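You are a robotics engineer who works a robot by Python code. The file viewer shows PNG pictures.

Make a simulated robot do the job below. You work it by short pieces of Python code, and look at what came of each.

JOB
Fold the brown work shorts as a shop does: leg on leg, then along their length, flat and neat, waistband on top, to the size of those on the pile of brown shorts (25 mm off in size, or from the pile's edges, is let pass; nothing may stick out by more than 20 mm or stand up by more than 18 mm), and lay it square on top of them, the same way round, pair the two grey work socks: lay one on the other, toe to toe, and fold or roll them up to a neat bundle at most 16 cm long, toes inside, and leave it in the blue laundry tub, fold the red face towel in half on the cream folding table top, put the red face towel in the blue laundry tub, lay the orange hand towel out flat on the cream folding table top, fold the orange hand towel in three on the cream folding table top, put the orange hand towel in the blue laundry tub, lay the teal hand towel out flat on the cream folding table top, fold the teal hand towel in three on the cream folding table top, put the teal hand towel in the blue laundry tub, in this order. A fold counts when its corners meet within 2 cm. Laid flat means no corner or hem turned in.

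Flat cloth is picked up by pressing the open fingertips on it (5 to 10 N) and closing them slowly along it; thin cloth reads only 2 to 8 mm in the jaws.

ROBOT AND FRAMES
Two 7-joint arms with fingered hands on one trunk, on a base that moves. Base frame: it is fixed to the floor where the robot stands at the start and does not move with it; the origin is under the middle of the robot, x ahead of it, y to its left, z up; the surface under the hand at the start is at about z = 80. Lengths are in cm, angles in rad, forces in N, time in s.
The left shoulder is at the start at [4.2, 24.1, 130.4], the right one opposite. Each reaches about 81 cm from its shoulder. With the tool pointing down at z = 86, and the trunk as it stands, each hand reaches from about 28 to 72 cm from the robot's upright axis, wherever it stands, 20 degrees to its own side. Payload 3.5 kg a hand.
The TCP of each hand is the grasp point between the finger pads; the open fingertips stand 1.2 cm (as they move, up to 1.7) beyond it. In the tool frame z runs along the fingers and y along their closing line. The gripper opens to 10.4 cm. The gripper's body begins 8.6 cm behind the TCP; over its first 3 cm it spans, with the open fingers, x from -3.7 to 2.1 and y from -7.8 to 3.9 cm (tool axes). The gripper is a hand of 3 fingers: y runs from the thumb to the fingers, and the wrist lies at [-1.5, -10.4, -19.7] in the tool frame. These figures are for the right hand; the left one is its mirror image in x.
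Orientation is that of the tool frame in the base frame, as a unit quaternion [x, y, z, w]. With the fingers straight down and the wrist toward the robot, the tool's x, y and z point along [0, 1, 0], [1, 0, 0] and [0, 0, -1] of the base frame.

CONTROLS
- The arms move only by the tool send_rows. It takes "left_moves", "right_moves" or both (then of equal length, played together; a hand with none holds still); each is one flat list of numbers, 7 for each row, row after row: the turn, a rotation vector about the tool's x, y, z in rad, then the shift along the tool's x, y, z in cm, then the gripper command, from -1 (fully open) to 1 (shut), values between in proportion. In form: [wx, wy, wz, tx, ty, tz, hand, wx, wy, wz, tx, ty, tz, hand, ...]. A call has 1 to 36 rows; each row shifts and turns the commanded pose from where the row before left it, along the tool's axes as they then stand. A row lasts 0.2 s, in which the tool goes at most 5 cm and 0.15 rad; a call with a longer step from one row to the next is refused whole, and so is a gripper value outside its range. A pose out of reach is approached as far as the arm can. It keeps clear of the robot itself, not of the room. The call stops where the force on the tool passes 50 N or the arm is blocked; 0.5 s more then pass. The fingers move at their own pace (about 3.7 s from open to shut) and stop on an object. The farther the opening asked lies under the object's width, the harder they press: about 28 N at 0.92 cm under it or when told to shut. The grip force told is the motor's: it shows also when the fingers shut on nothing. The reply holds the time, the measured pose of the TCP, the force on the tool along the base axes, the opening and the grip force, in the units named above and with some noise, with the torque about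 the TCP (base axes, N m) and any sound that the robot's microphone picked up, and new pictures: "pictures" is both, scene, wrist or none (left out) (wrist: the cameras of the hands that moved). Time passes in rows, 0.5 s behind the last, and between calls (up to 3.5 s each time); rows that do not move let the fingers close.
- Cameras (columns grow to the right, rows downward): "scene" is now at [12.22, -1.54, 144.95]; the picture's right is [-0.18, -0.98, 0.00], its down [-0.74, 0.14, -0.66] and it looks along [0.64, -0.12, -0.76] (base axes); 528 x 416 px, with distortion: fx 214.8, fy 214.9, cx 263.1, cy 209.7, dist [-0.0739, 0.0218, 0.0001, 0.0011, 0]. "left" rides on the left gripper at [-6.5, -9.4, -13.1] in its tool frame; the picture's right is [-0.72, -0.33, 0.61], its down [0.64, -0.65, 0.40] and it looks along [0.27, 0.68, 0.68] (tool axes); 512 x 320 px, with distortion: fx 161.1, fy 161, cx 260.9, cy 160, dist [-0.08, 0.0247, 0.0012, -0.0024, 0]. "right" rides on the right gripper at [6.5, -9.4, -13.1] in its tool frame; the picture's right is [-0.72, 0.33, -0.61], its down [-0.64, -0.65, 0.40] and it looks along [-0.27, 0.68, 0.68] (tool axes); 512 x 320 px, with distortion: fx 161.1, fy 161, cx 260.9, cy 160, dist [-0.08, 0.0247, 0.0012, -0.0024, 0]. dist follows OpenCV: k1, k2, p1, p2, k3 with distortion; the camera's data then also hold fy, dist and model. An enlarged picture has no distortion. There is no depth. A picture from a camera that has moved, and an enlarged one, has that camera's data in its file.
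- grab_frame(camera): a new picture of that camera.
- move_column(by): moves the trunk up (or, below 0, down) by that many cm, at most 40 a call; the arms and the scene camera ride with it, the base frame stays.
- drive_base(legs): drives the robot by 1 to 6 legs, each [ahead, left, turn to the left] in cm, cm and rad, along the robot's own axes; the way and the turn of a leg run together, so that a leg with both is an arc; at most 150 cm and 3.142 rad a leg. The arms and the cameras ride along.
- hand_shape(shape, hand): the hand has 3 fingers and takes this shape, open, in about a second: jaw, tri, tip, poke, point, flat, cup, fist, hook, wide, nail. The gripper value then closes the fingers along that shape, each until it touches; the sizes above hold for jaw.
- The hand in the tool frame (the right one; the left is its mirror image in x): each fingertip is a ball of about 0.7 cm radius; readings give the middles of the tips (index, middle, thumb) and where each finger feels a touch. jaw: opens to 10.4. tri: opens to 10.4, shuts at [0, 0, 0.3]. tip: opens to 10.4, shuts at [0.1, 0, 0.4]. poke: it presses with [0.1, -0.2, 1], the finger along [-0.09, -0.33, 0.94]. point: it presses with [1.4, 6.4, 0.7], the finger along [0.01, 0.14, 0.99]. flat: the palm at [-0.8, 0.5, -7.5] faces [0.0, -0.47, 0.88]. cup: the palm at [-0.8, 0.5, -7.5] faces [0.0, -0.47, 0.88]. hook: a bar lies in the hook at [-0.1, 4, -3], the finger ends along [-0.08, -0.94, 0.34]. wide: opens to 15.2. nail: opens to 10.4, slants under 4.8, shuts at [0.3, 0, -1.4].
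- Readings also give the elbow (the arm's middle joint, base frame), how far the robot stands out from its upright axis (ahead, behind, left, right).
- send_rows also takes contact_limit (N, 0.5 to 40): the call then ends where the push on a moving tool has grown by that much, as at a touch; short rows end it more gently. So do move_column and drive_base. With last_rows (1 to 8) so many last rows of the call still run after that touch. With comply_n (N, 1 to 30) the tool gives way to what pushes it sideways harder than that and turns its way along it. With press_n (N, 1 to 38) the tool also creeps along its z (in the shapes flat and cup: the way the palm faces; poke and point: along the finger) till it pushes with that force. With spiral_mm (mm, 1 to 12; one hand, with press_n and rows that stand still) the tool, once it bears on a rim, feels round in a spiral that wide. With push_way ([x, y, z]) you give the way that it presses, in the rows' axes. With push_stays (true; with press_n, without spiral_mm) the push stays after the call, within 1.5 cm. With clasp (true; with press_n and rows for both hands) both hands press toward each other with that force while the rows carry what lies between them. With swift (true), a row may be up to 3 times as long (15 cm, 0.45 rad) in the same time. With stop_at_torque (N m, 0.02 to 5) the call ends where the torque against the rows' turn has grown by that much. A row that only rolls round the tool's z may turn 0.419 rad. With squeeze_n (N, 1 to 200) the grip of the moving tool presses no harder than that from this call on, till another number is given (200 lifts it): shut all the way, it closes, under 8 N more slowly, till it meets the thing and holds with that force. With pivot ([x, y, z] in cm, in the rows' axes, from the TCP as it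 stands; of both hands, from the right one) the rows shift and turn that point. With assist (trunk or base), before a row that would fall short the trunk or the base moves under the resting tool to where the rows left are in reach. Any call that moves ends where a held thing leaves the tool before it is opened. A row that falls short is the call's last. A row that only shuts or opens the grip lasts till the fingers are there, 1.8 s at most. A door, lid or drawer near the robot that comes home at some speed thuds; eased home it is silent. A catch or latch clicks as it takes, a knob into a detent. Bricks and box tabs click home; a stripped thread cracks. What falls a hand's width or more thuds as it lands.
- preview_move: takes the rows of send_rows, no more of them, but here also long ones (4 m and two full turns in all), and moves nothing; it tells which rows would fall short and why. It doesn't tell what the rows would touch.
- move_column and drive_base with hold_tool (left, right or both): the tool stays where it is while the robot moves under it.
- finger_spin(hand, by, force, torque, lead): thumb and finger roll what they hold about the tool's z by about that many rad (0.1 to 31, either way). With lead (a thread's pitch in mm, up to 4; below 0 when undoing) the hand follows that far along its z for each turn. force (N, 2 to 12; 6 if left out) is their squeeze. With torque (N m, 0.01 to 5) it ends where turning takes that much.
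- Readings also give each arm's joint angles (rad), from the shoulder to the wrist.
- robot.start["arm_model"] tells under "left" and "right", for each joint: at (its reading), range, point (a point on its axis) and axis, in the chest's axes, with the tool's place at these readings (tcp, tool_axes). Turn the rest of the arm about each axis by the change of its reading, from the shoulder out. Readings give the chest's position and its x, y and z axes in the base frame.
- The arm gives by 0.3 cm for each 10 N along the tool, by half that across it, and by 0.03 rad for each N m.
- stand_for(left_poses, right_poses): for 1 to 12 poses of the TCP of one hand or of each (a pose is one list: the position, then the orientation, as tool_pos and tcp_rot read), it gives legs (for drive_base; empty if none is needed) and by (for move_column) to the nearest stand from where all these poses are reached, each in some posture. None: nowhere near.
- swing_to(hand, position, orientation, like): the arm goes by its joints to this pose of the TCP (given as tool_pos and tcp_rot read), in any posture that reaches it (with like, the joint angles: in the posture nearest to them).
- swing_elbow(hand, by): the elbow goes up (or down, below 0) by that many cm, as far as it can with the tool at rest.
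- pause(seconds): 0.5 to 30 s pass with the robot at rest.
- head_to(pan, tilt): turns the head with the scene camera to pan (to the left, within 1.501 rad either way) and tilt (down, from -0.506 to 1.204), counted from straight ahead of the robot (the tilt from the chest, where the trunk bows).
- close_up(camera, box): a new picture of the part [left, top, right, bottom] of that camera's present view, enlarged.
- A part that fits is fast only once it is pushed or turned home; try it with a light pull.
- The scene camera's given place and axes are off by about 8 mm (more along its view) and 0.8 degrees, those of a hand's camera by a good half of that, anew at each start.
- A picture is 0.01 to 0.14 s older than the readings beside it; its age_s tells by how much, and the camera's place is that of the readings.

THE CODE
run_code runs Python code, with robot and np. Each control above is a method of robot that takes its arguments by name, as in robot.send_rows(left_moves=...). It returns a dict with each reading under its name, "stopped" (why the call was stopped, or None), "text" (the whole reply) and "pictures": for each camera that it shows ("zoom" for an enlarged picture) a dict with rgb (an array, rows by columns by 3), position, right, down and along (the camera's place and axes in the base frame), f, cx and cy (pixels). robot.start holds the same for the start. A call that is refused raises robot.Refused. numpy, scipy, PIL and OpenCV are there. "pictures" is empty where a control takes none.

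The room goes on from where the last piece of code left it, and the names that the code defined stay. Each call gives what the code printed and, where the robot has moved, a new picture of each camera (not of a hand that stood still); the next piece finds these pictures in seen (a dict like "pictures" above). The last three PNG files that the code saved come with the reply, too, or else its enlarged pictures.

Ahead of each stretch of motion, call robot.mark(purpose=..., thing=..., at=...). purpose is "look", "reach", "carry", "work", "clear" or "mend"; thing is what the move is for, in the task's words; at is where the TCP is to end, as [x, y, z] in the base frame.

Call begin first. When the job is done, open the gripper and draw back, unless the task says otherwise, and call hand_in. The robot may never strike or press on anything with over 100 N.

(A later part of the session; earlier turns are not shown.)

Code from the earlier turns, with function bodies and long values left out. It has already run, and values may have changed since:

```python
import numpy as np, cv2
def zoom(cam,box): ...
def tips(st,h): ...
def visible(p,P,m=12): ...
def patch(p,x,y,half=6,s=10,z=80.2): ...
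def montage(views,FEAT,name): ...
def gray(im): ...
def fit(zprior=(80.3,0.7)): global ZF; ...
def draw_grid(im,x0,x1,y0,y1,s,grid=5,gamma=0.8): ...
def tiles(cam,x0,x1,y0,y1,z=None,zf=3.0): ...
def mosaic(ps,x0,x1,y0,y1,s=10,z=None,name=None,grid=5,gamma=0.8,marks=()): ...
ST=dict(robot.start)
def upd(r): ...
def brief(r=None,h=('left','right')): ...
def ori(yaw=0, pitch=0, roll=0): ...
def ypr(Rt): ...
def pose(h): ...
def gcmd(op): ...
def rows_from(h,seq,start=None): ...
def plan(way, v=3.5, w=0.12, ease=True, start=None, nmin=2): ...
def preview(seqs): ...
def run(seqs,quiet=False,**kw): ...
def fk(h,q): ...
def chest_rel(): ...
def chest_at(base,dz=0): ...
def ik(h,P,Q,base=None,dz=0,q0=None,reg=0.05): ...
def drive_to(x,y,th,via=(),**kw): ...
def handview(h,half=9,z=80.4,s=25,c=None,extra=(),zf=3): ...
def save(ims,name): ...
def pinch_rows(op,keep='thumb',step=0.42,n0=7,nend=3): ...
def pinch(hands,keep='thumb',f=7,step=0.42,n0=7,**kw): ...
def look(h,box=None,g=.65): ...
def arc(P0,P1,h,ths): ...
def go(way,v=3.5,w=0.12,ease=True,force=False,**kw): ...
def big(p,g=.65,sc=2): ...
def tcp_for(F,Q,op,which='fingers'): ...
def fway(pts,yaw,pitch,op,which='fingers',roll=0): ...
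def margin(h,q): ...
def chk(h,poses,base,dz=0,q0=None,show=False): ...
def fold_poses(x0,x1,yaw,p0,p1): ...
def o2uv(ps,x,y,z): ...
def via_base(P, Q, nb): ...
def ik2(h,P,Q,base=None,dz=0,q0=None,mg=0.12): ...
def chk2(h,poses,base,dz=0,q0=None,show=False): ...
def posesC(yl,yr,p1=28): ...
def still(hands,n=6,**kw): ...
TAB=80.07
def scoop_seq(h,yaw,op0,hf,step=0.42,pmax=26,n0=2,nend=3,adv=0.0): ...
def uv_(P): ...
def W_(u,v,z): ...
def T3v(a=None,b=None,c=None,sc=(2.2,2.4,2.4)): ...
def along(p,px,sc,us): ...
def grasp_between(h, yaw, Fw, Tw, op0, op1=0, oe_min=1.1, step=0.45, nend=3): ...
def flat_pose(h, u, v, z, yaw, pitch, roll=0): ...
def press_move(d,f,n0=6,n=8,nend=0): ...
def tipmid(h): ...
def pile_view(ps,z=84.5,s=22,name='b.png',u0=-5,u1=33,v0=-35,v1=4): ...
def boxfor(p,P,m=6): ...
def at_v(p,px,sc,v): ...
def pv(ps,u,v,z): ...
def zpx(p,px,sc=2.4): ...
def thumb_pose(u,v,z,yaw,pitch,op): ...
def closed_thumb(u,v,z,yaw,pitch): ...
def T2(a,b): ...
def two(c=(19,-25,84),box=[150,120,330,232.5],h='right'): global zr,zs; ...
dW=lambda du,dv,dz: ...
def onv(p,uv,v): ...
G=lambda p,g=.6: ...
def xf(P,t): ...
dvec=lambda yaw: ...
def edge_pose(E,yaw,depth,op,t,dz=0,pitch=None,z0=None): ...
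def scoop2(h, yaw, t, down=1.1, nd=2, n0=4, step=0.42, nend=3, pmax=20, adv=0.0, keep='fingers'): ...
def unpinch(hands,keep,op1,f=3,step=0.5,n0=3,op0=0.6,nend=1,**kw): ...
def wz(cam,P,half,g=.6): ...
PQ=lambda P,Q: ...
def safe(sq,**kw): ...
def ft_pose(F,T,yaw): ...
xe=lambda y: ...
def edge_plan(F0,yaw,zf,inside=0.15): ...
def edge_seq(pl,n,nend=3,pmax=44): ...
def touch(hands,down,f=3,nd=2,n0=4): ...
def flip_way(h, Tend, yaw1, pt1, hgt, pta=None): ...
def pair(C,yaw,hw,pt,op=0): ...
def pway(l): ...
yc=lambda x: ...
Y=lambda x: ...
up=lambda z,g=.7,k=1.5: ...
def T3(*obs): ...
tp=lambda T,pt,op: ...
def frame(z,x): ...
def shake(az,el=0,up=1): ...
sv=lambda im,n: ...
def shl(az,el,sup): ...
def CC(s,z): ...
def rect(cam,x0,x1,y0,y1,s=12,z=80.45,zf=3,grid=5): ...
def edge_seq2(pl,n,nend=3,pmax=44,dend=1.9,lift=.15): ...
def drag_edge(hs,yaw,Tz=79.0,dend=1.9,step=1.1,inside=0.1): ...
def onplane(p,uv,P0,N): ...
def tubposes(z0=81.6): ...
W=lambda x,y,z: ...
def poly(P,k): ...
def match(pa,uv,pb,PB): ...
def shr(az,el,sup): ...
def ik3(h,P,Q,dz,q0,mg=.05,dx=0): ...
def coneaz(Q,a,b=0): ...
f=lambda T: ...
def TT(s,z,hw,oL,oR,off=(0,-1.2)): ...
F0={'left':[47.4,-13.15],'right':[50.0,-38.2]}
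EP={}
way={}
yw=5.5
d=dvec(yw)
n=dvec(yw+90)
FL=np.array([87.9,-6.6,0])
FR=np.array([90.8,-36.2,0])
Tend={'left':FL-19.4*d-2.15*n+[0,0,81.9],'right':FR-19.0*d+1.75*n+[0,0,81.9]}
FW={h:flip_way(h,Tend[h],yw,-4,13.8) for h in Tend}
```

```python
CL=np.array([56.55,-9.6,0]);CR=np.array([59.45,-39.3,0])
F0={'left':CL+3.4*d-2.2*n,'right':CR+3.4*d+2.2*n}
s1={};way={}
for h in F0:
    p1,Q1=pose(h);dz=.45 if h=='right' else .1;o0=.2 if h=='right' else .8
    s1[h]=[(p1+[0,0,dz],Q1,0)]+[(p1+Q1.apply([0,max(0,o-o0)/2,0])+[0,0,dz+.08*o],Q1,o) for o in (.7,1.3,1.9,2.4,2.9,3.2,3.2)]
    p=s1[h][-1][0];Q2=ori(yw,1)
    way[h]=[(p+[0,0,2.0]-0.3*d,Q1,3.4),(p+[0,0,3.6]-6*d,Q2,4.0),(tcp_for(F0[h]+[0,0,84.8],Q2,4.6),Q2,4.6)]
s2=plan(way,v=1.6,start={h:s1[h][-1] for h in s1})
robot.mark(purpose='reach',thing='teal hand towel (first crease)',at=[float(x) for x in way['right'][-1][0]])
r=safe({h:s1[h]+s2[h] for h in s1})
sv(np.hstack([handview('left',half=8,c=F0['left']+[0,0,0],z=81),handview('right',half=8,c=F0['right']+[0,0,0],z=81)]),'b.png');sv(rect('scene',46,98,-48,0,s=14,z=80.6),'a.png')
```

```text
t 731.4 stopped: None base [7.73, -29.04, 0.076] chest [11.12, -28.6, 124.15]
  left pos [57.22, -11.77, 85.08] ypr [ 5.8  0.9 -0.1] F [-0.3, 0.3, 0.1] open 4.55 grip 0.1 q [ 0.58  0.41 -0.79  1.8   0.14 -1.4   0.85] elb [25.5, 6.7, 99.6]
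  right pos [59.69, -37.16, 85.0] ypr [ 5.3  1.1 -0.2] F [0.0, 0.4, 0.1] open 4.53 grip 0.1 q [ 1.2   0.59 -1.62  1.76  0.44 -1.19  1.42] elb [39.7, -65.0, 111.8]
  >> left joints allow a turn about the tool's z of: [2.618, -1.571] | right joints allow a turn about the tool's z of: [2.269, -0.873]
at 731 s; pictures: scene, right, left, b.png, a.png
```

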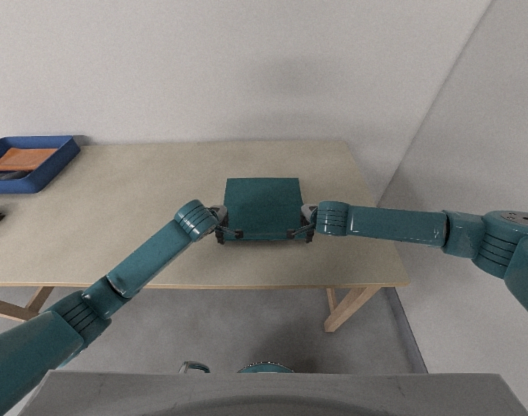

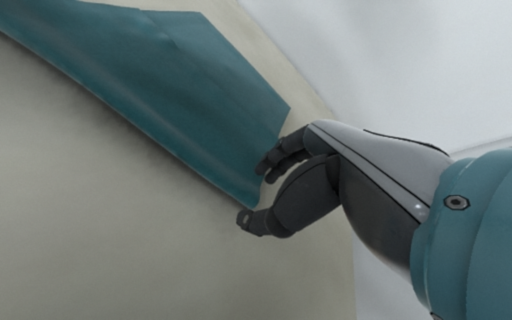

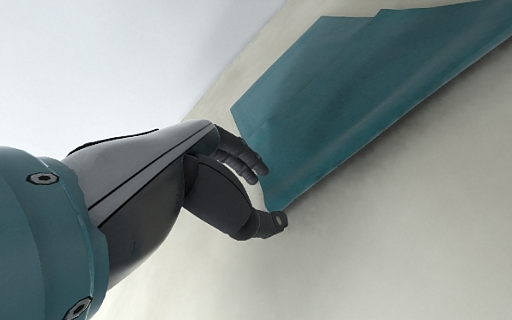

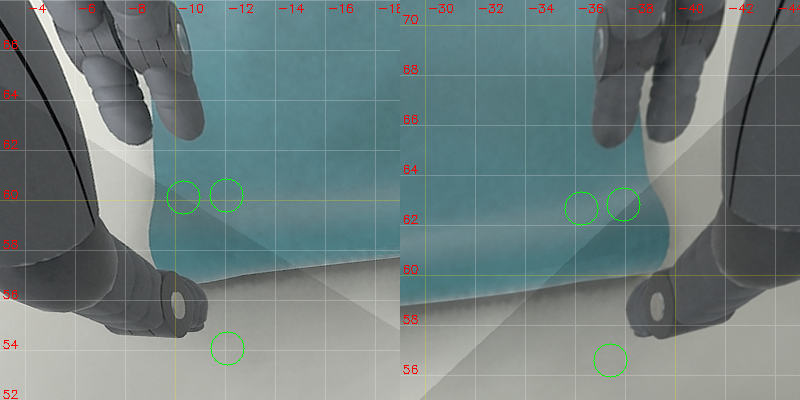

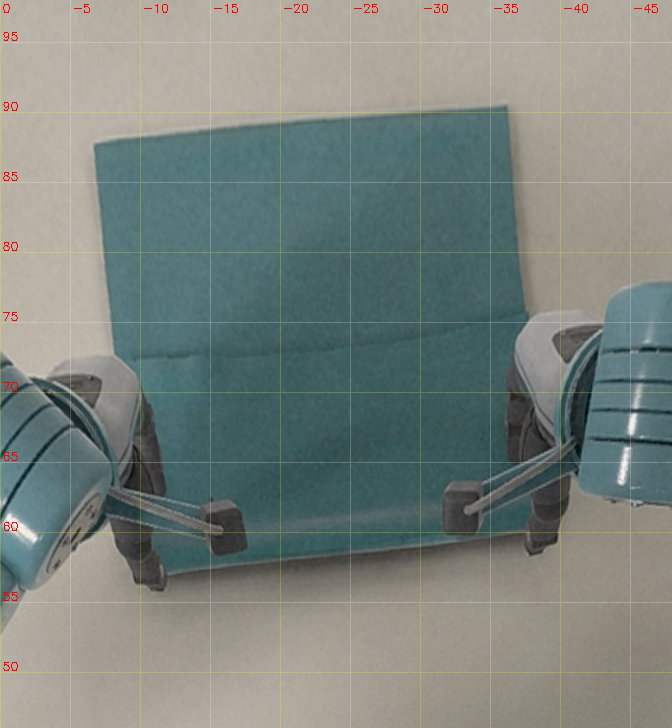

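```python
F0={'left':np.array([60.2,-11.45,81.1]),'right':np.array([63.35,-36.8,81.1])}
Q1=ori(yw,0)
r=go({h:[(tcp_for(F0[h],Q1,4.6),Q1,4.6)] for h in F0},v=0.9)
print(tips(ST,'left').round(2),tips(ST,'right').round(2))
sv(np.hstack([look('left',g=.55),look('right',g=.55)]),'b.png')
```

```text
t 733.2 stopped: None base [7.73, -29.04, 0.076] chest [11.05, -28.62, 124.16]
  left pos [57.23, -11.76, 81.7] ypr [ 5.3 -0.   0. ] F [0.1, 0.7, 4.4] open 4.56 grip 0.0 q [ 0.56  0.39 -0.8   1.7   0.12 -1.3   0.85] elb [24.9, 6.2, 99.1]
  right pos [60.32, -37.06, 81.67] ypr [ 5.8  0.2 -0.3] F [-1.0, -0.8, 5.5] open 4.53 grip 0.1 q [ 1.15  0.55 -1.62  1.64  0.42 -1.1   1.4 ] elb [39.4, -63.8, 110.2]
  >> left joints allow a turn about the tool's z of: [2.269, -2.094] | right joints allow a turn about the tool's z of: [1.92, -0.698]
[[ 60.17 -12.07  81.23]
 [ 60.01 -10.35  81.3 ]
 [ 54.07 -12.06  81.33]] [[ 63.05 -36.15  81.25]
 [ 63.37 -37.84  81.39]
 [ 57.23 -37.37  81.4 ]]
at 733 s; pictures: scene, right, left, b.png
```

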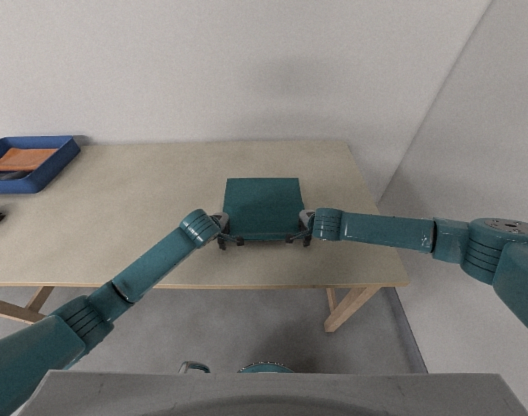

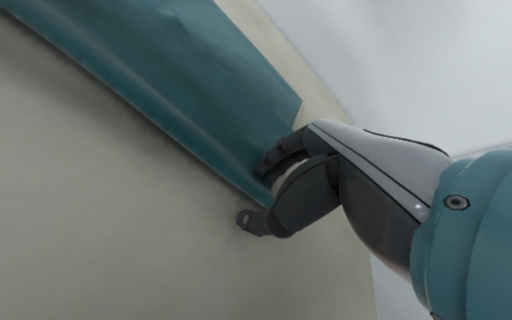

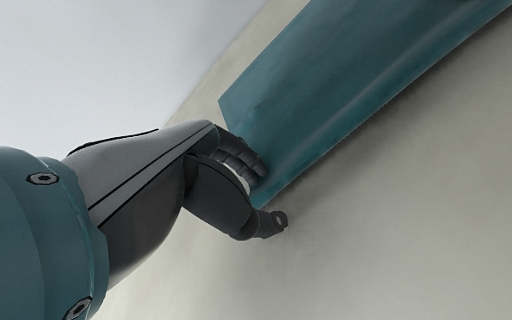

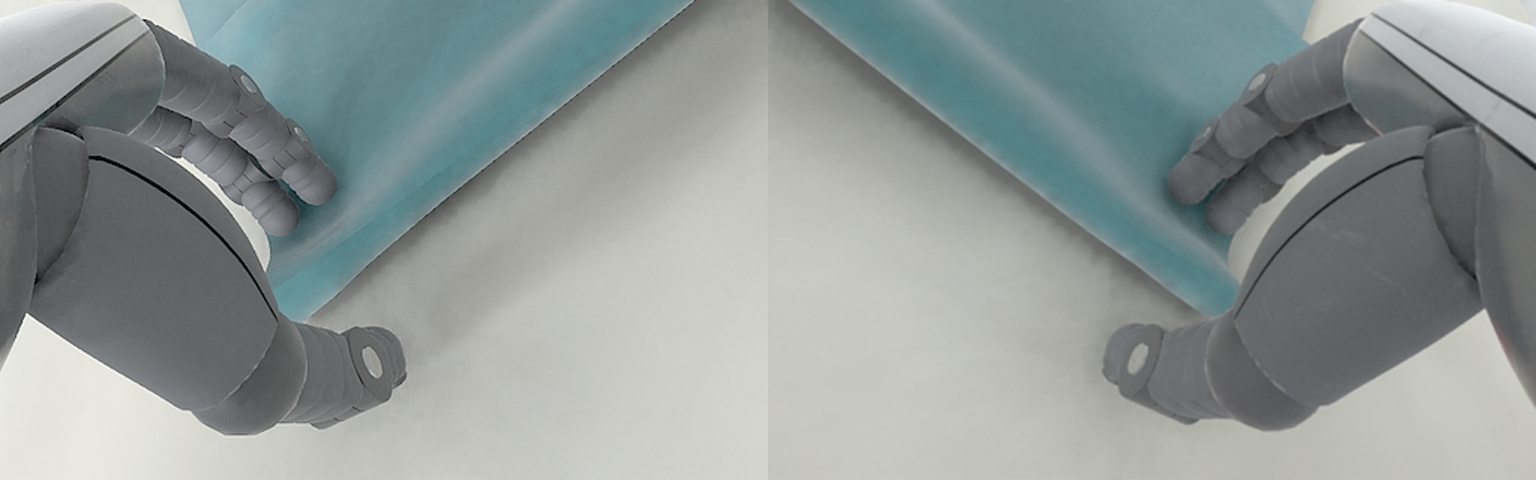

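```python
sq=drag_edge(['left','right'],yw,Tz=79.05,dend=1.95,step=1.25)
robot.mark(purpose='reach',thing='teal hand towel (grip its crease at the table edge)',at=[float(x) for x in sq['right'][-1][0]])
r=safe(sq,squeeze_n=9)
print(ST['left_fingertips'],ST['right_fingertips'])
sv(np.hstack([look('left',g=.55),look('right',g=.55)]),'b.png');sv(rect('scene',36,82,-48,0,s=16),'a.png')
```

```text
t 739.6 stopped: None base [7.73, -29.04, 0.076] chest [11.12, -28.6, 124.13]
  left pos [42.05, -13.26, 80.91] ypr [ 5.7 46.2  0. ] F [-0.3, -0.2, 5.2] open 1.07 grip 9.2 q [-0.04  0.55 -1.1   1.87 -1.44 -1.15  1.8 ] elb [7.7, 8.9, 97.0]
  right pos [44.3, -38.56, 80.85] ypr [ 5.2 46.2  0.4] F [-2.3, 1.9, 3.6] open 0.95 grip 8.5 q [ 0.66  0.58 -1.98  1.86 -1.04 -1.7   2.02] elb [29.2, -65.7, 100.7]
  >> left joints allow a turn about the tool's z of: [4.887, -1.396] | right joints allow a turn about the tool's z of: [2.269, -4.887]
[[-0.63, 1.14, 0.35], [1.09, 1.21, 0.41], [0.03, -0.85, 0.21]] [[0.56, 1.1, 0.41], [-1.13, 1.21, 0.42], [0.06, -0.82, 0.2]]
at 740 s; pictures: scene, right, left, b.png, a.png
```

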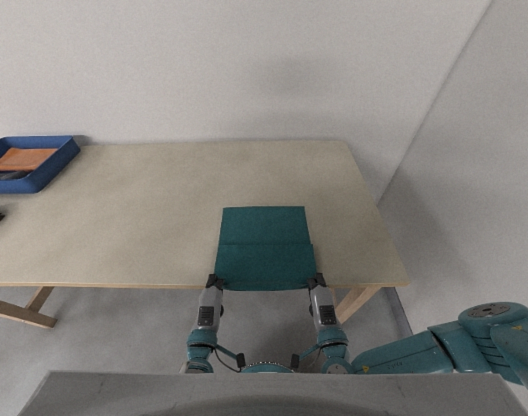

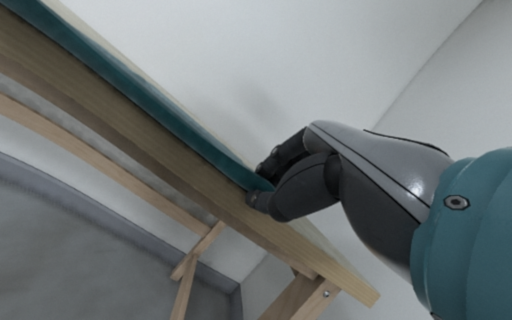

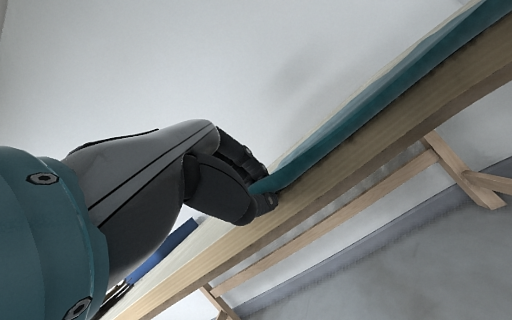

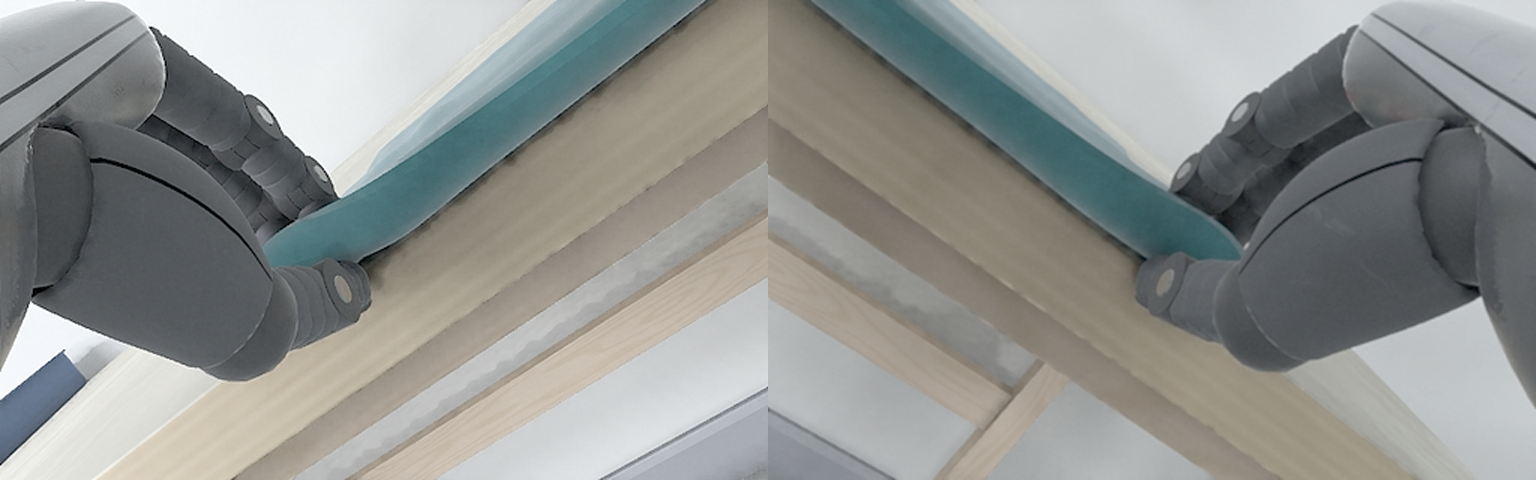

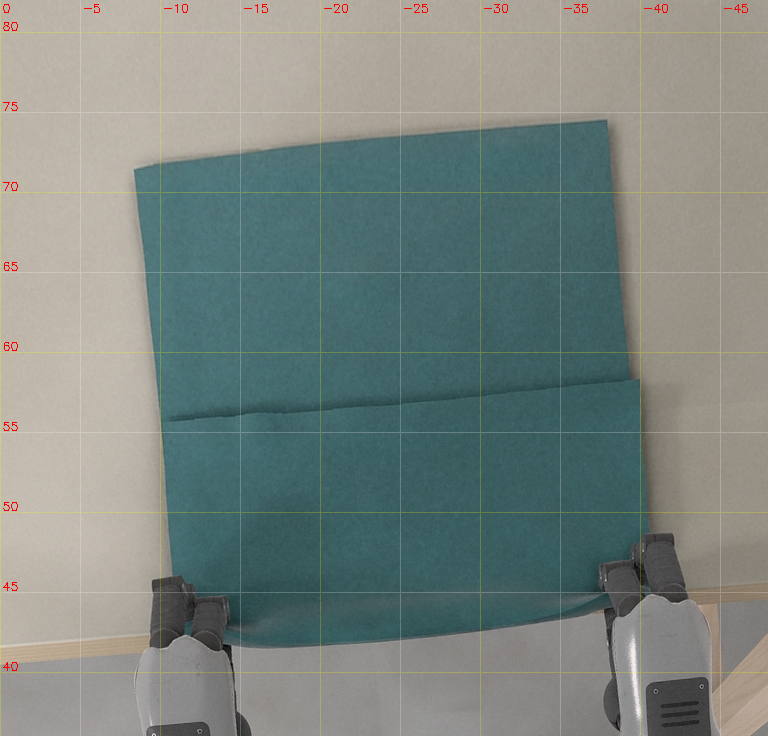

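```python
yw=5.7;d=dvec(yw);n=dvec(yw+90)
FL=np.array([71.45,-8.35,0]);FR=np.array([74.5,-37.9,0])
Tend={'left':FL-3.45*d-2.1*n+[0,0,82.4],'right':FR-3.3*d+2.2*n+[0,0,82.4]}
FW={h:flip_way(h,Tend[h],yw,-8,13.4) for h in Tend}
print(np.linalg.norm(pose('left')[0]-pose('right')[0]),np.linalg.norm(FW['left'][-1][0]-FW['right'][-1][0]))
robot.mark(purpose='work',thing='teal hand towel (fold the doubled part over the last third)',at=[float(x) for x in FW['right'][-1][0]])
r=go({h:[(pose(h)[0]+[0,0,1.3],None,0),(pose(h)[0]+1.7*d+[0,0,3.3],ori(yw,42),0)]+FW[h][1:] for h in FW},v=1.5)
sv(np.hstack([look('left',[170,60,400,250],g=.55),look('right',[130,60,360,250],g=.55)]),'b.png');sv(rect('scene',44,90,-48,0,s=16),'a.png')
```

```text
25.399923228230442 25.40804748962452
t 745.5 stopped: None base [7.73, -29.04, 0.076] chest [11.09, -28.6, 124.19]
  left pos [68.94, -10.75, 82.64] ypr [ 5.6 -7.9  0.3] F [0.0, -0.4, -0.1] open 0.97 grip 9.1 q [ 0.93  0.12 -0.7   0.95  0.31 -1.16  0.54] elb [34.9, -0.9, 105.3]
  right pos [71.62, -35.93, 82.52] ypr [ 5.4 -8.  -0.2] F [-0.8, 0.0, 0.6] open 0.93 grip 9.0 q [ 1.24  0.21 -1.47  0.84  0.87 -0.92  0.8 ] elb [42.6, -53.8, 111.8]
  >> left joints allow a turn about the tool's z of: [0.873, -0.698] | right joints allow a turn about the tool's z of: [0.698, -0.524]
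at 745 s; pictures: scene, right, left, b.png, a.png
```

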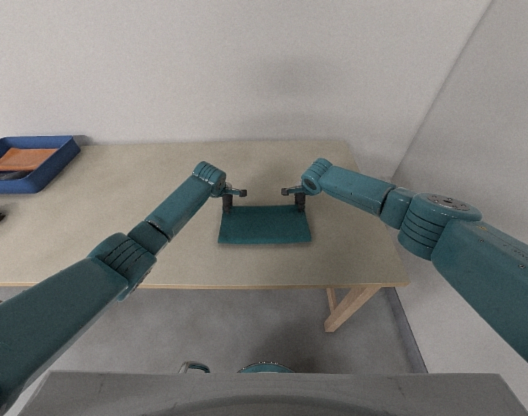

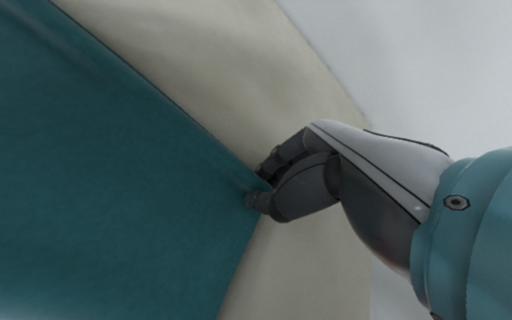

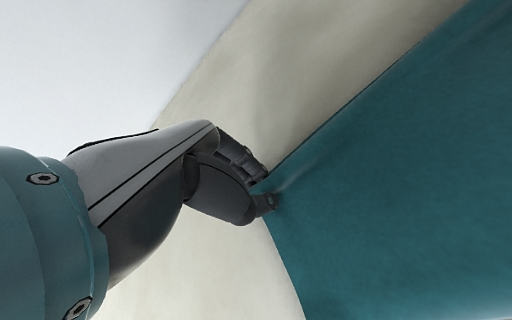

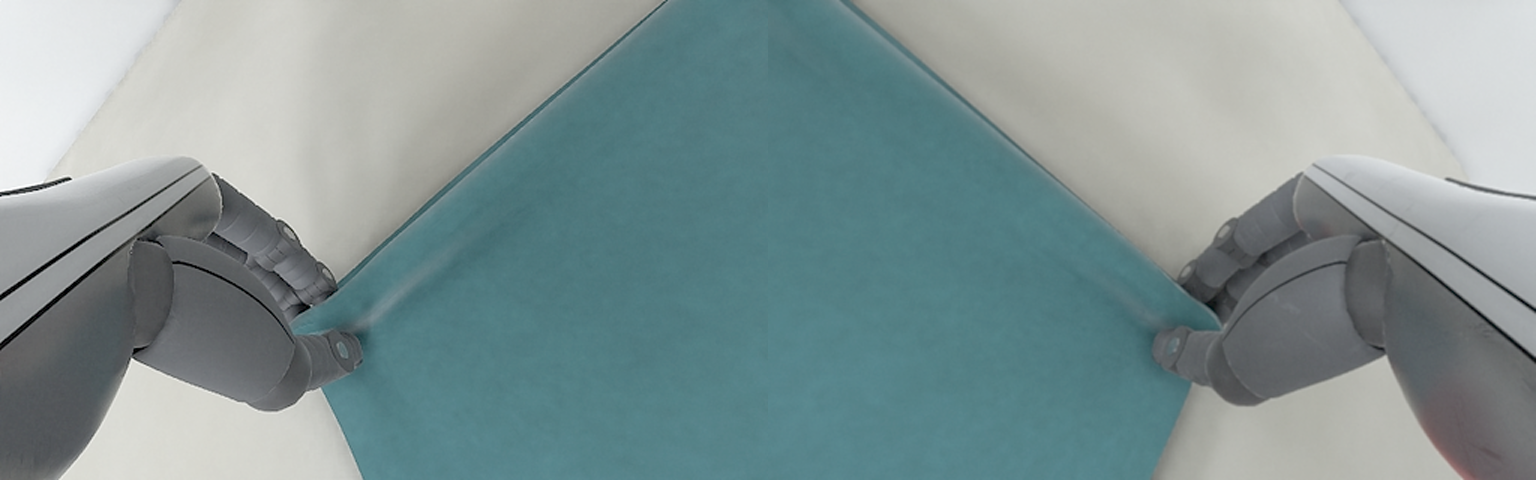

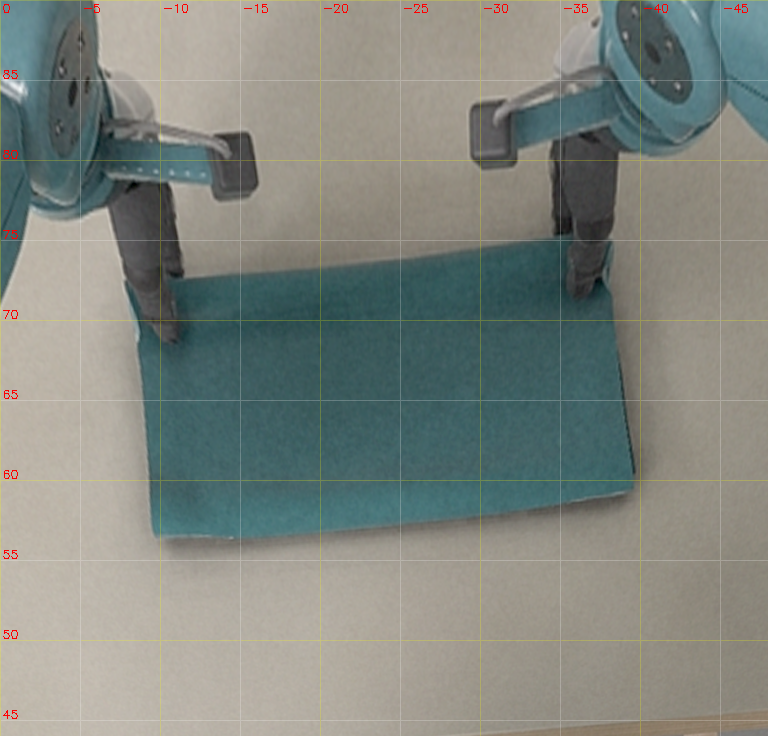

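```python
s1={};way={}
C2={'left':np.array([56.0,-9.5,0]),'right':np.array([59.0,-39.3,0])}
for h in('left','right'):
    p1,Q1=pose(h);s1[h]=[(p1+Q1.apply([0,max(0,o-.9)/2,0])+[0,0,.06*(o-.9)],Q1,o) for o in (1.4,1.9,2.4,2.9,3.4,3.9,3.9)]
    p=s1[h][-1][0];Q2=ori(yw,2);F=C2[h]+3.9*d+(-4.0 if h=='left' else 4.0)*n
    way[h]=[(p+[0,0,2.6]-0.3*d,Q1,4.2),(p+[0,0,5]-6*d,ori(yw,-2),4.6),(tcp_for(F+[0,0,87.5],Q2,5.0),Q2,5.0)]
s2=plan(way,v=1.7,start={h:s1[h][-1] for h in s1})
robot.mark(purpose='clear',thing='teal hand towel',at=[float(x) for x in way['right'][-1][0]])
r=safe({h:s1[h]+s2[h] for h in s1});upd(robot.pause(seconds=1.0))
zl=wz('left',[74,-37.5,82],30);zr=wz('right',[71.3,-8.5,82],30)
sv(np.hstack([up(zl,g=.55),up(zr,g=.55)]),'b.png');sv(rect('scene',44,90,-48,0,s=16,z=81),'a.png')
sv(np.hstack([handview('left',half=10,c=np.array([64,-13,0]),z=81.3),handview('right',half=10,c=np.array([67,-34,0]),z=81.3)]),'c.png')
```

```text
t 749.8 stopped: None base [7.73, -29.04, 0.076] chest [11.12, -28.6, 124.19]
  left pos [57.09, -13.46, 87.76] ypr [ 5.7  1.8 -0.3] F [0.1, 0.3, 0.4] open 4.9 grip 0.1 q [ 0.59  0.35 -0.76  1.86  0.11 -1.48  0.82] elb [26.0, 5.1, 99.3]
  right pos [59.38, -35.34, 87.75] ypr [5.7 1.8 0.1] F [-0.2, 0.3, 0.0] open 4.84 grip 0.1 q [ 1.21  0.56 -1.56  1.81  0.46 -1.27  1.4 ] elb [40.1, -64.2, 111.9]
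  >> left joints allow a turn about the tool's z of: [2.967, -1.222] | right joints allow a turn about the tool's z of: [2.269, -0.873]
at 751 s; pictures: scene, right, left, b.png, a.png, c.png
```

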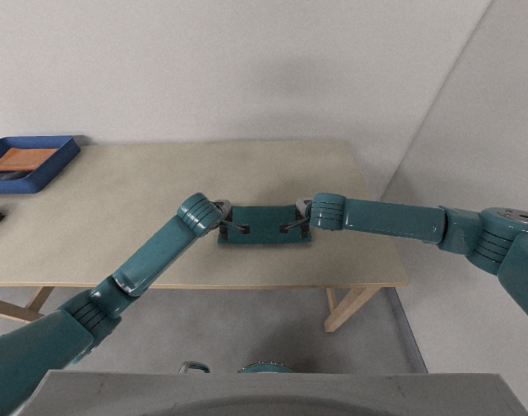

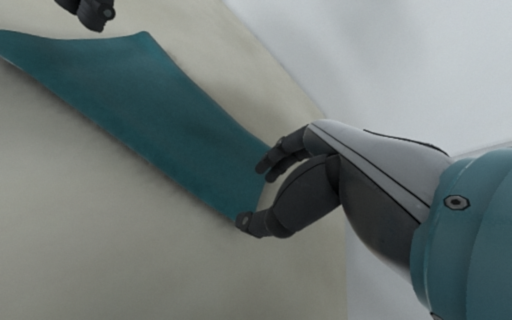

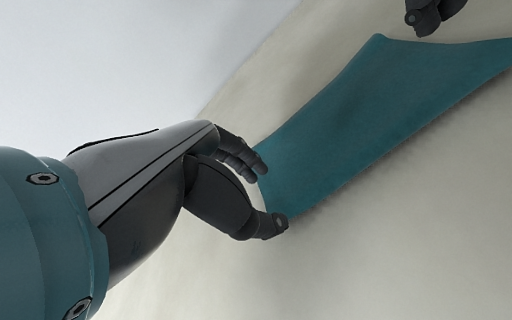

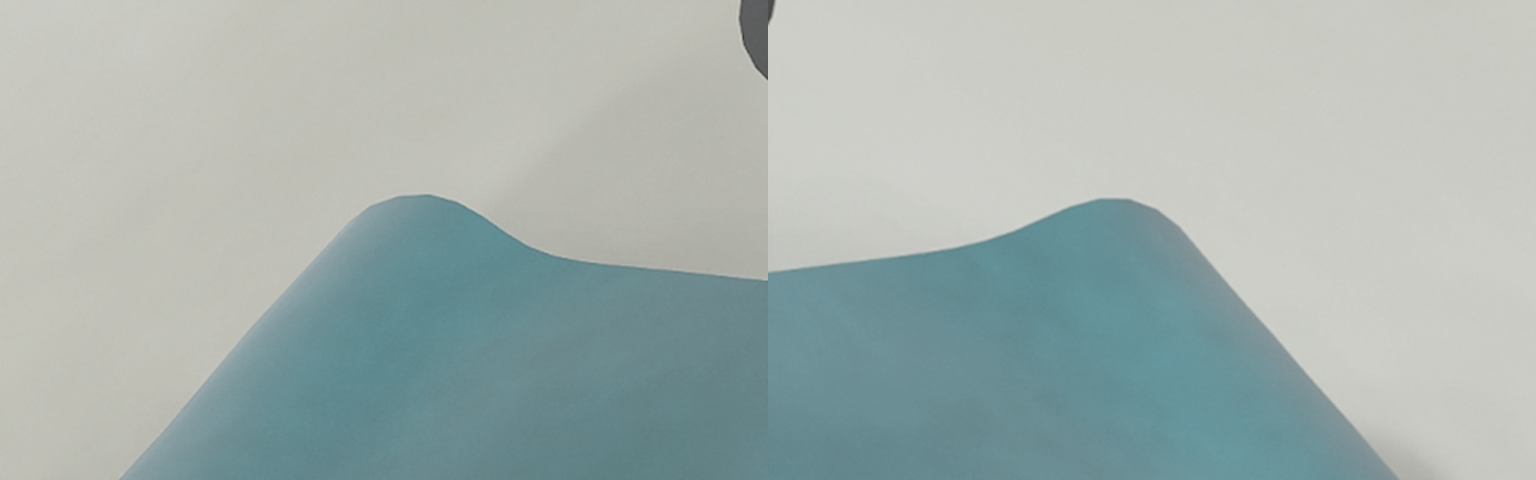

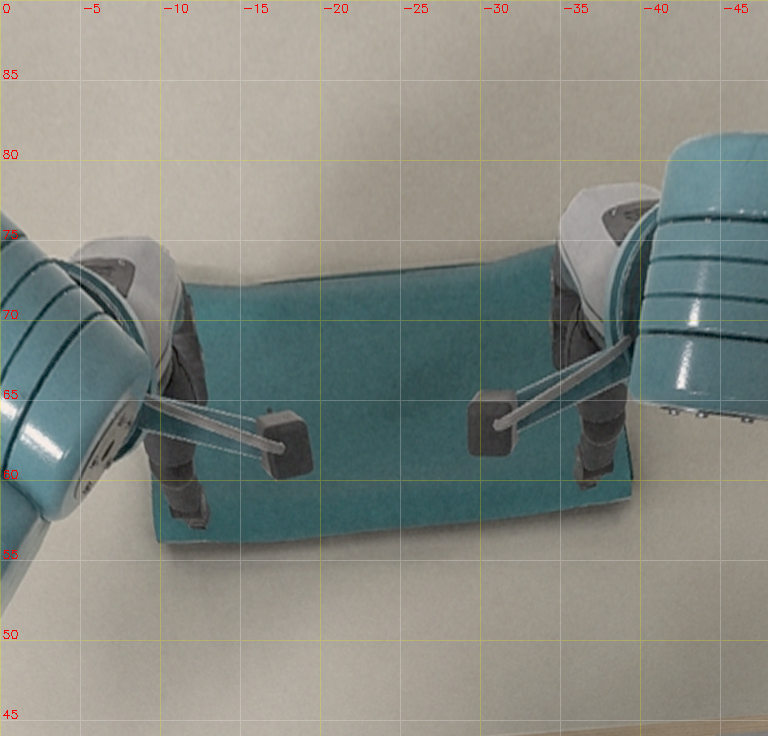

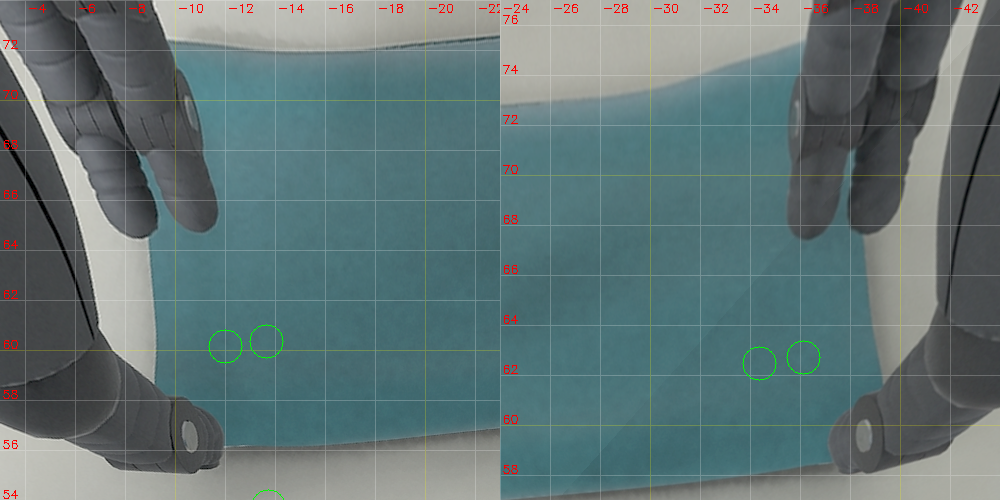

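```python
for uv in [(352,222),(372,206),(400,196),(430,194),(460,204),(550,256),(700,273)]: print('R side',uv,onplane(zl,uv,FR,n))
for uv in [(412,228),(390,210),(362,199),(332,198),(300,208),(220,240),(80,261)]: print('L side',uv,onplane(zr,uv,FL,n))
print(FL,FR)
```

```text
R side (352, 222) [ 75.14 -37.84  81.7 ]
R side (372, 206) [ 74.79 -37.87  81.93]
R side (400, 196) [ 74.33 -37.92  82.09]
R side (430, 194) [ 73.88 -37.96  82.13]
R side (460, 204) [ 73.45 -38.    82.02]
R side (550, 256) [ 72.23 -38.13  81.41]
R side (700, 273) [ 70.3  -38.32  81.33]
L side (412, 228) [71.96 -8.3  81.91]
L side (390, 210) [71.58 -8.34 82.17]
L side (362, 199) [71.12 -8.38 82.33]
L side (332, 198) [70.68 -8.43 82.36]
L side (300, 208) [70.23 -8.47 82.25]
L side (220, 240) [69.16 -8.58 81.9 ]
L side (80, 261) [67.39 -8.76 81.75]
[71.45 -8.35  0.  ] [ 74.5 -37.9   0. ]
at 751 s; pictures: none, as the robot has not moved
```

```python
F0={'left':np.array([60.3,-13.15,81.42]),'right':np.array([62.7,-35.0,81.45])}
Q1=ori(yw,0)
robot.mark(purpose='reach',thing='teal hand towel (near edge, to carry it)',at=[float(x) for x in tcp_for(F0['right'],Q1,5.0)])
r=go({h:[(tcp_for(F0[h],Q1,5.0),Q1,5.0)] for h in F0},v=1.0)
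print(tips(ST,'left').round(2),tips(ST,'right').round(2))
fz=[ST[h+'_contact_force'][2] for h in F0]
if min(fz)>2.5 and max(fz)<9:
    sq=drag_edge(['left','right'],yw,Tz=79.15,dend=2.3,step=1.3)
    robot.mark(purpose='reach',thing='teal hand towel (grip it at the table edge)',at=[float(x) for x in sq['right'][-1][0]])
    r=safe(sq,squeeze_n=12)
    print(ST['left_fingertips'],ST['right_fingertips'])
sv(np.hstack([look('left',g=.55),look('right',g=.55)]),'b.png');sv(rect('scene',34,72,-48,0,s=16,z=81),'a.png')
```

```text
t 752.6 stopped: None base [7.73, -29.04, 0.076] chest [11.03, -28.62, 124.21]
  left pos [57.17, -13.44, 81.96] ypr [5.6 0.5 0.3] F [-0.4, 0.8, 4.9] open 4.9 grip 0.0 q [ 0.55  0.34 -0.8   1.7   0.07 -1.33  0.85] elb [25.0, 4.5, 98.6]
  right pos [59.55, -35.31, 82.05] ypr [5.7 0.4 0.1] F [-0.9, 0.6, 4.2] open 4.85 grip 0.1 q [ 1.13  0.51 -1.6   1.66  0.4  -1.15  1.42] elb [39.5, -62.8, 109.7]
  >> left joints allow a turn about the tool's z of: [2.269, -2.094] | right joints allow a turn about the tool's z of: [1.92, -0.873]
[[ 60.44 -13.64  81.66]
 [ 60.25 -12.01  81.57]
 [ 53.82 -13.73  81.62]] [[ 62.6  -34.33  81.71]
 [ 62.72 -36.1   81.7 ]
 [ 56.34 -35.61  81.71]]
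t 759.1 stopped: None base [7.73, -29.04, 0.076] chest [11.12, -28.63, 124.16]
  left pos [42.11, -15.06, 81.21] ypr [ 6.  45.8 -0.1] F [0.7, -1.0, 7.0] open 0.0 grip 11.9 q [-0.04  0.5  -1.11  1.86 -1.44 -1.16  1.76] elb [7.7, 7.5, 96.3]
  right pos [43.84, -36.96, 81.22] ypr [ 6.2 45.7 -0.3] F [-2.5, 1.5, 2.9] open 0.28 grip 12.0 q [ 0.64  0.55 -1.96  1.87 -1.04 -1.7   1.96] elb [29.0, -64.8, 100.2]
  >> left joints allow a turn about the tool's z of: [5.061, -1.222] | right joints allow a turn about the tool's z of: [2.269, -5.061]
[[-0.62, 0.95, 0.48], [1.14, 1.0, 0.52], [-0.06, -1.01, 0.42]] [[0.64, 1.62, 0.45], [-1.12, 1.13, 0.58], [0.0, -0.76, 0.39]]
at 759 s; pictures: scene, right, left, b.png, a.png
```

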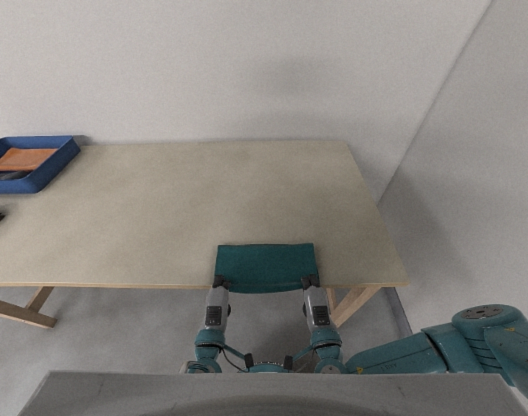

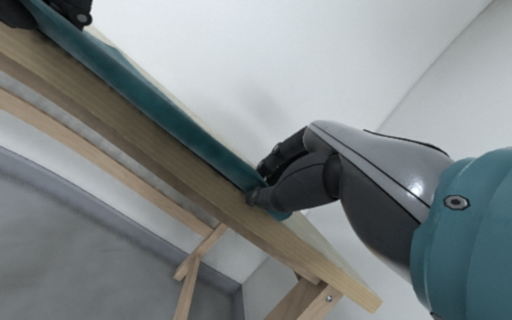

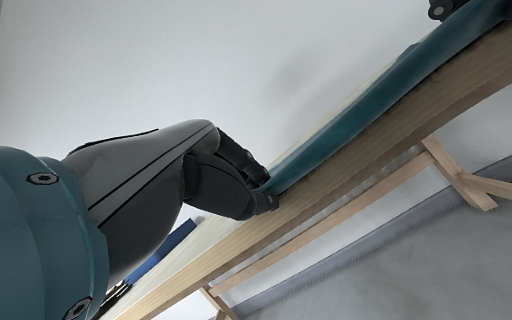

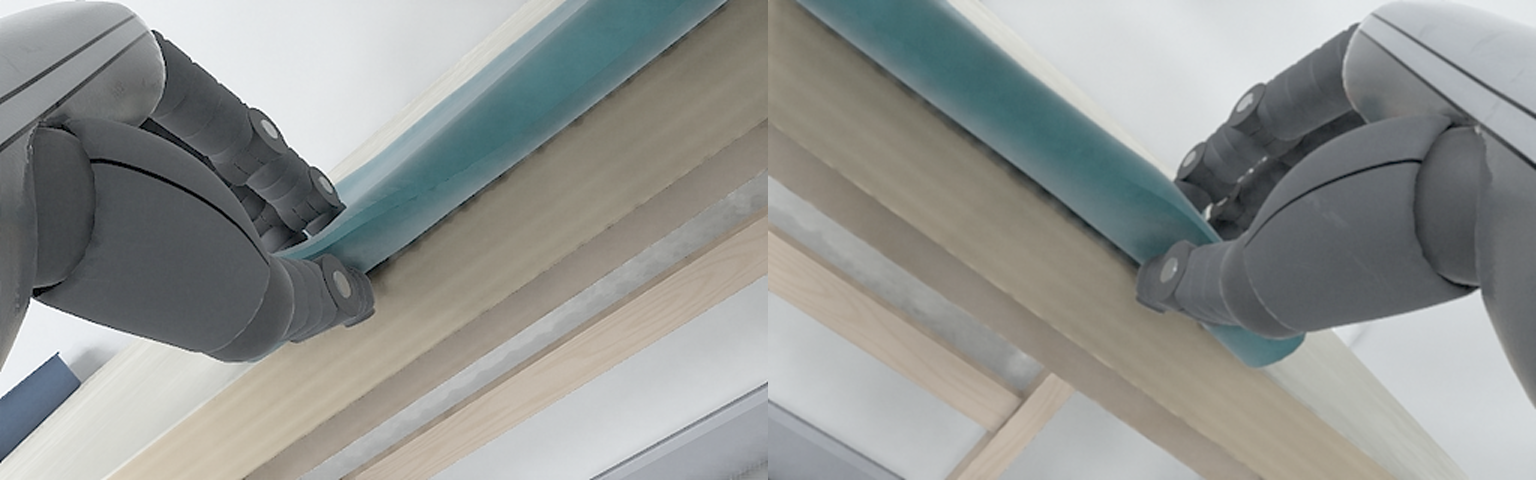

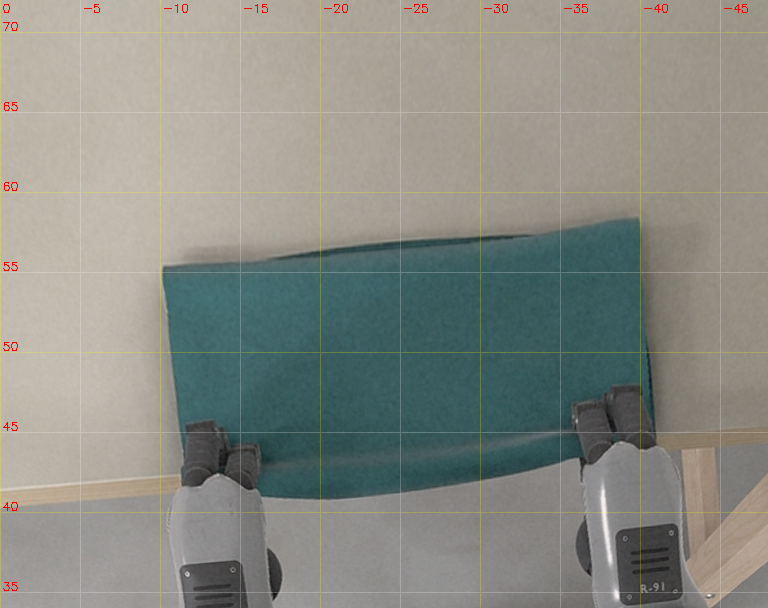

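```python
za=zoom('left',[225,155,325,217]);zb=zoom('right',[205,155,305,217])
sv(np.hstack([up(za,g=.5),up(zb,g=.5)]),'b.png')
zc=wz('right',pose('left')[0],45);zd=wz('left',pose('right')[0],45)
sv(np.hstack([up(zc,g=.5),up(zd,g=.5)]),'c.png')
print(tips(ST,'left').round(2),tips(ST,'right').round(2))
```

```text
[[ 43.17 -15.57  81.56]
 [ 43.06 -13.82  81.56]
 [ 41.71 -15.16  80.19]] [[ 45.22 -36.17  82.06]
 [ 45.15 -37.95  81.63]
 [ 43.59 -36.99  80.4 ]]
at 759 s; pictures: b.png, c.png
```

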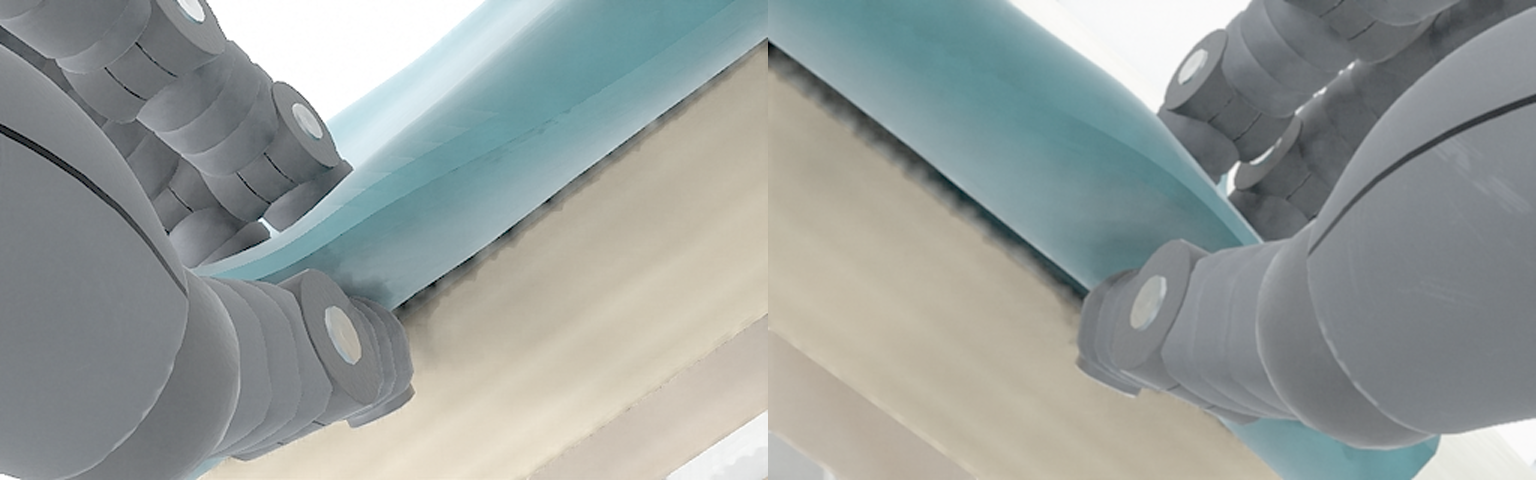

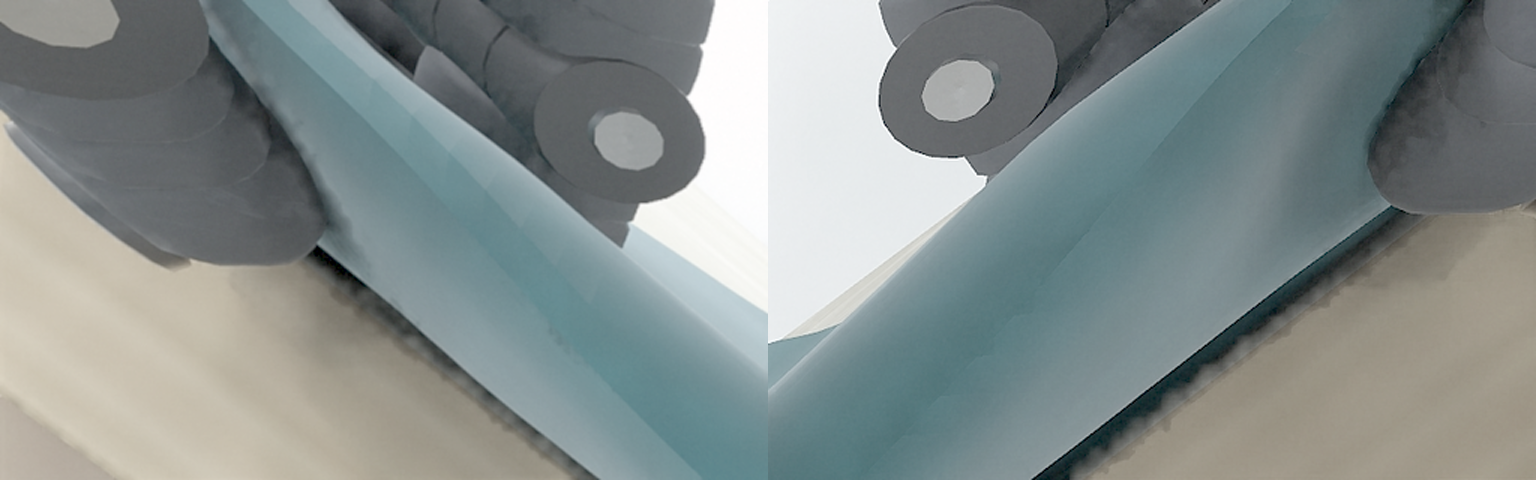

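```python
sq={}
for h in('left','right'):
    p,Q=pose(h);a=p-1.4*d+[0,0,.15];s=[(p+[0,0,.15]-.4*d,Q,0),(p+[0,0,.15]-1.0*d,Q,0),(a,Q,0)]
    s+=[(a+[0,0,.1],Q,o) for o in (1.0,1.6,2.1,2.1)]
    b=p+0.1*d+[0,0,.25]
    s+=[(a+(b-a)*f+[0,0,.1*(1-f)],Q,2.1) for f in (.3,.7,1)]+[(b,Q,o) for o in (1.6,1.0,.4,0,0,0)]
    sq[h]=s
robot.mark(purpose='reach',thing='teal hand towel (deeper grip, to hold the inner hem)',at=[float(x) for x in sq['right'][-1][0]])
r=safe(sq,squeeze_n=12)
print(ST['left_fingertips'],ST['right_fingertips'])
sv(np.hstack([look('left',g=.55),look('right',g=.55)]),'b.png');sv(rect('scene',34,72,-48,0,s=16,z=81),'a.png')
```

```text
t 764.1 stopped: None base [7.73, -29.04, 0.076] chest [11.12, -28.61, 124.16]
  left pos [42.13, -14.98, 81.32] ypr [ 6.  45.6 -0.2] F [-0.8, -0.6, 4.2] open 1.2 grip 11.5 q [-0.05  0.5  -1.1   1.87 -1.44 -1.15  1.75] elb [7.6, 7.5, 96.4]
  right pos [43.97, -36.94, 81.4] ypr [ 6.2 45.7 -0.3] F [-3.3, 2.0, 1.7] open 1.35 grip 11.9 q [ 0.64  0.55 -1.94  1.88 -1.04 -1.69  1.95] elb [28.8, -65.0, 100.2]
  >> left joints allow a turn about the tool's z of: [5.061, -1.222] | right joints allow a turn about the tool's z of: [2.269, -5.061]
[[-0.51, 1.05, 0.36], [1.05, 1.2, 0.33], [-0.19, -0.97, 0.11]] [[0.5, 1.19, 0.25], [-1.06, 1.27, 0.39], [0.0, -1.18, 0.24]]
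at 764 s; pictures: scene, right, left, b.png, a.png
```

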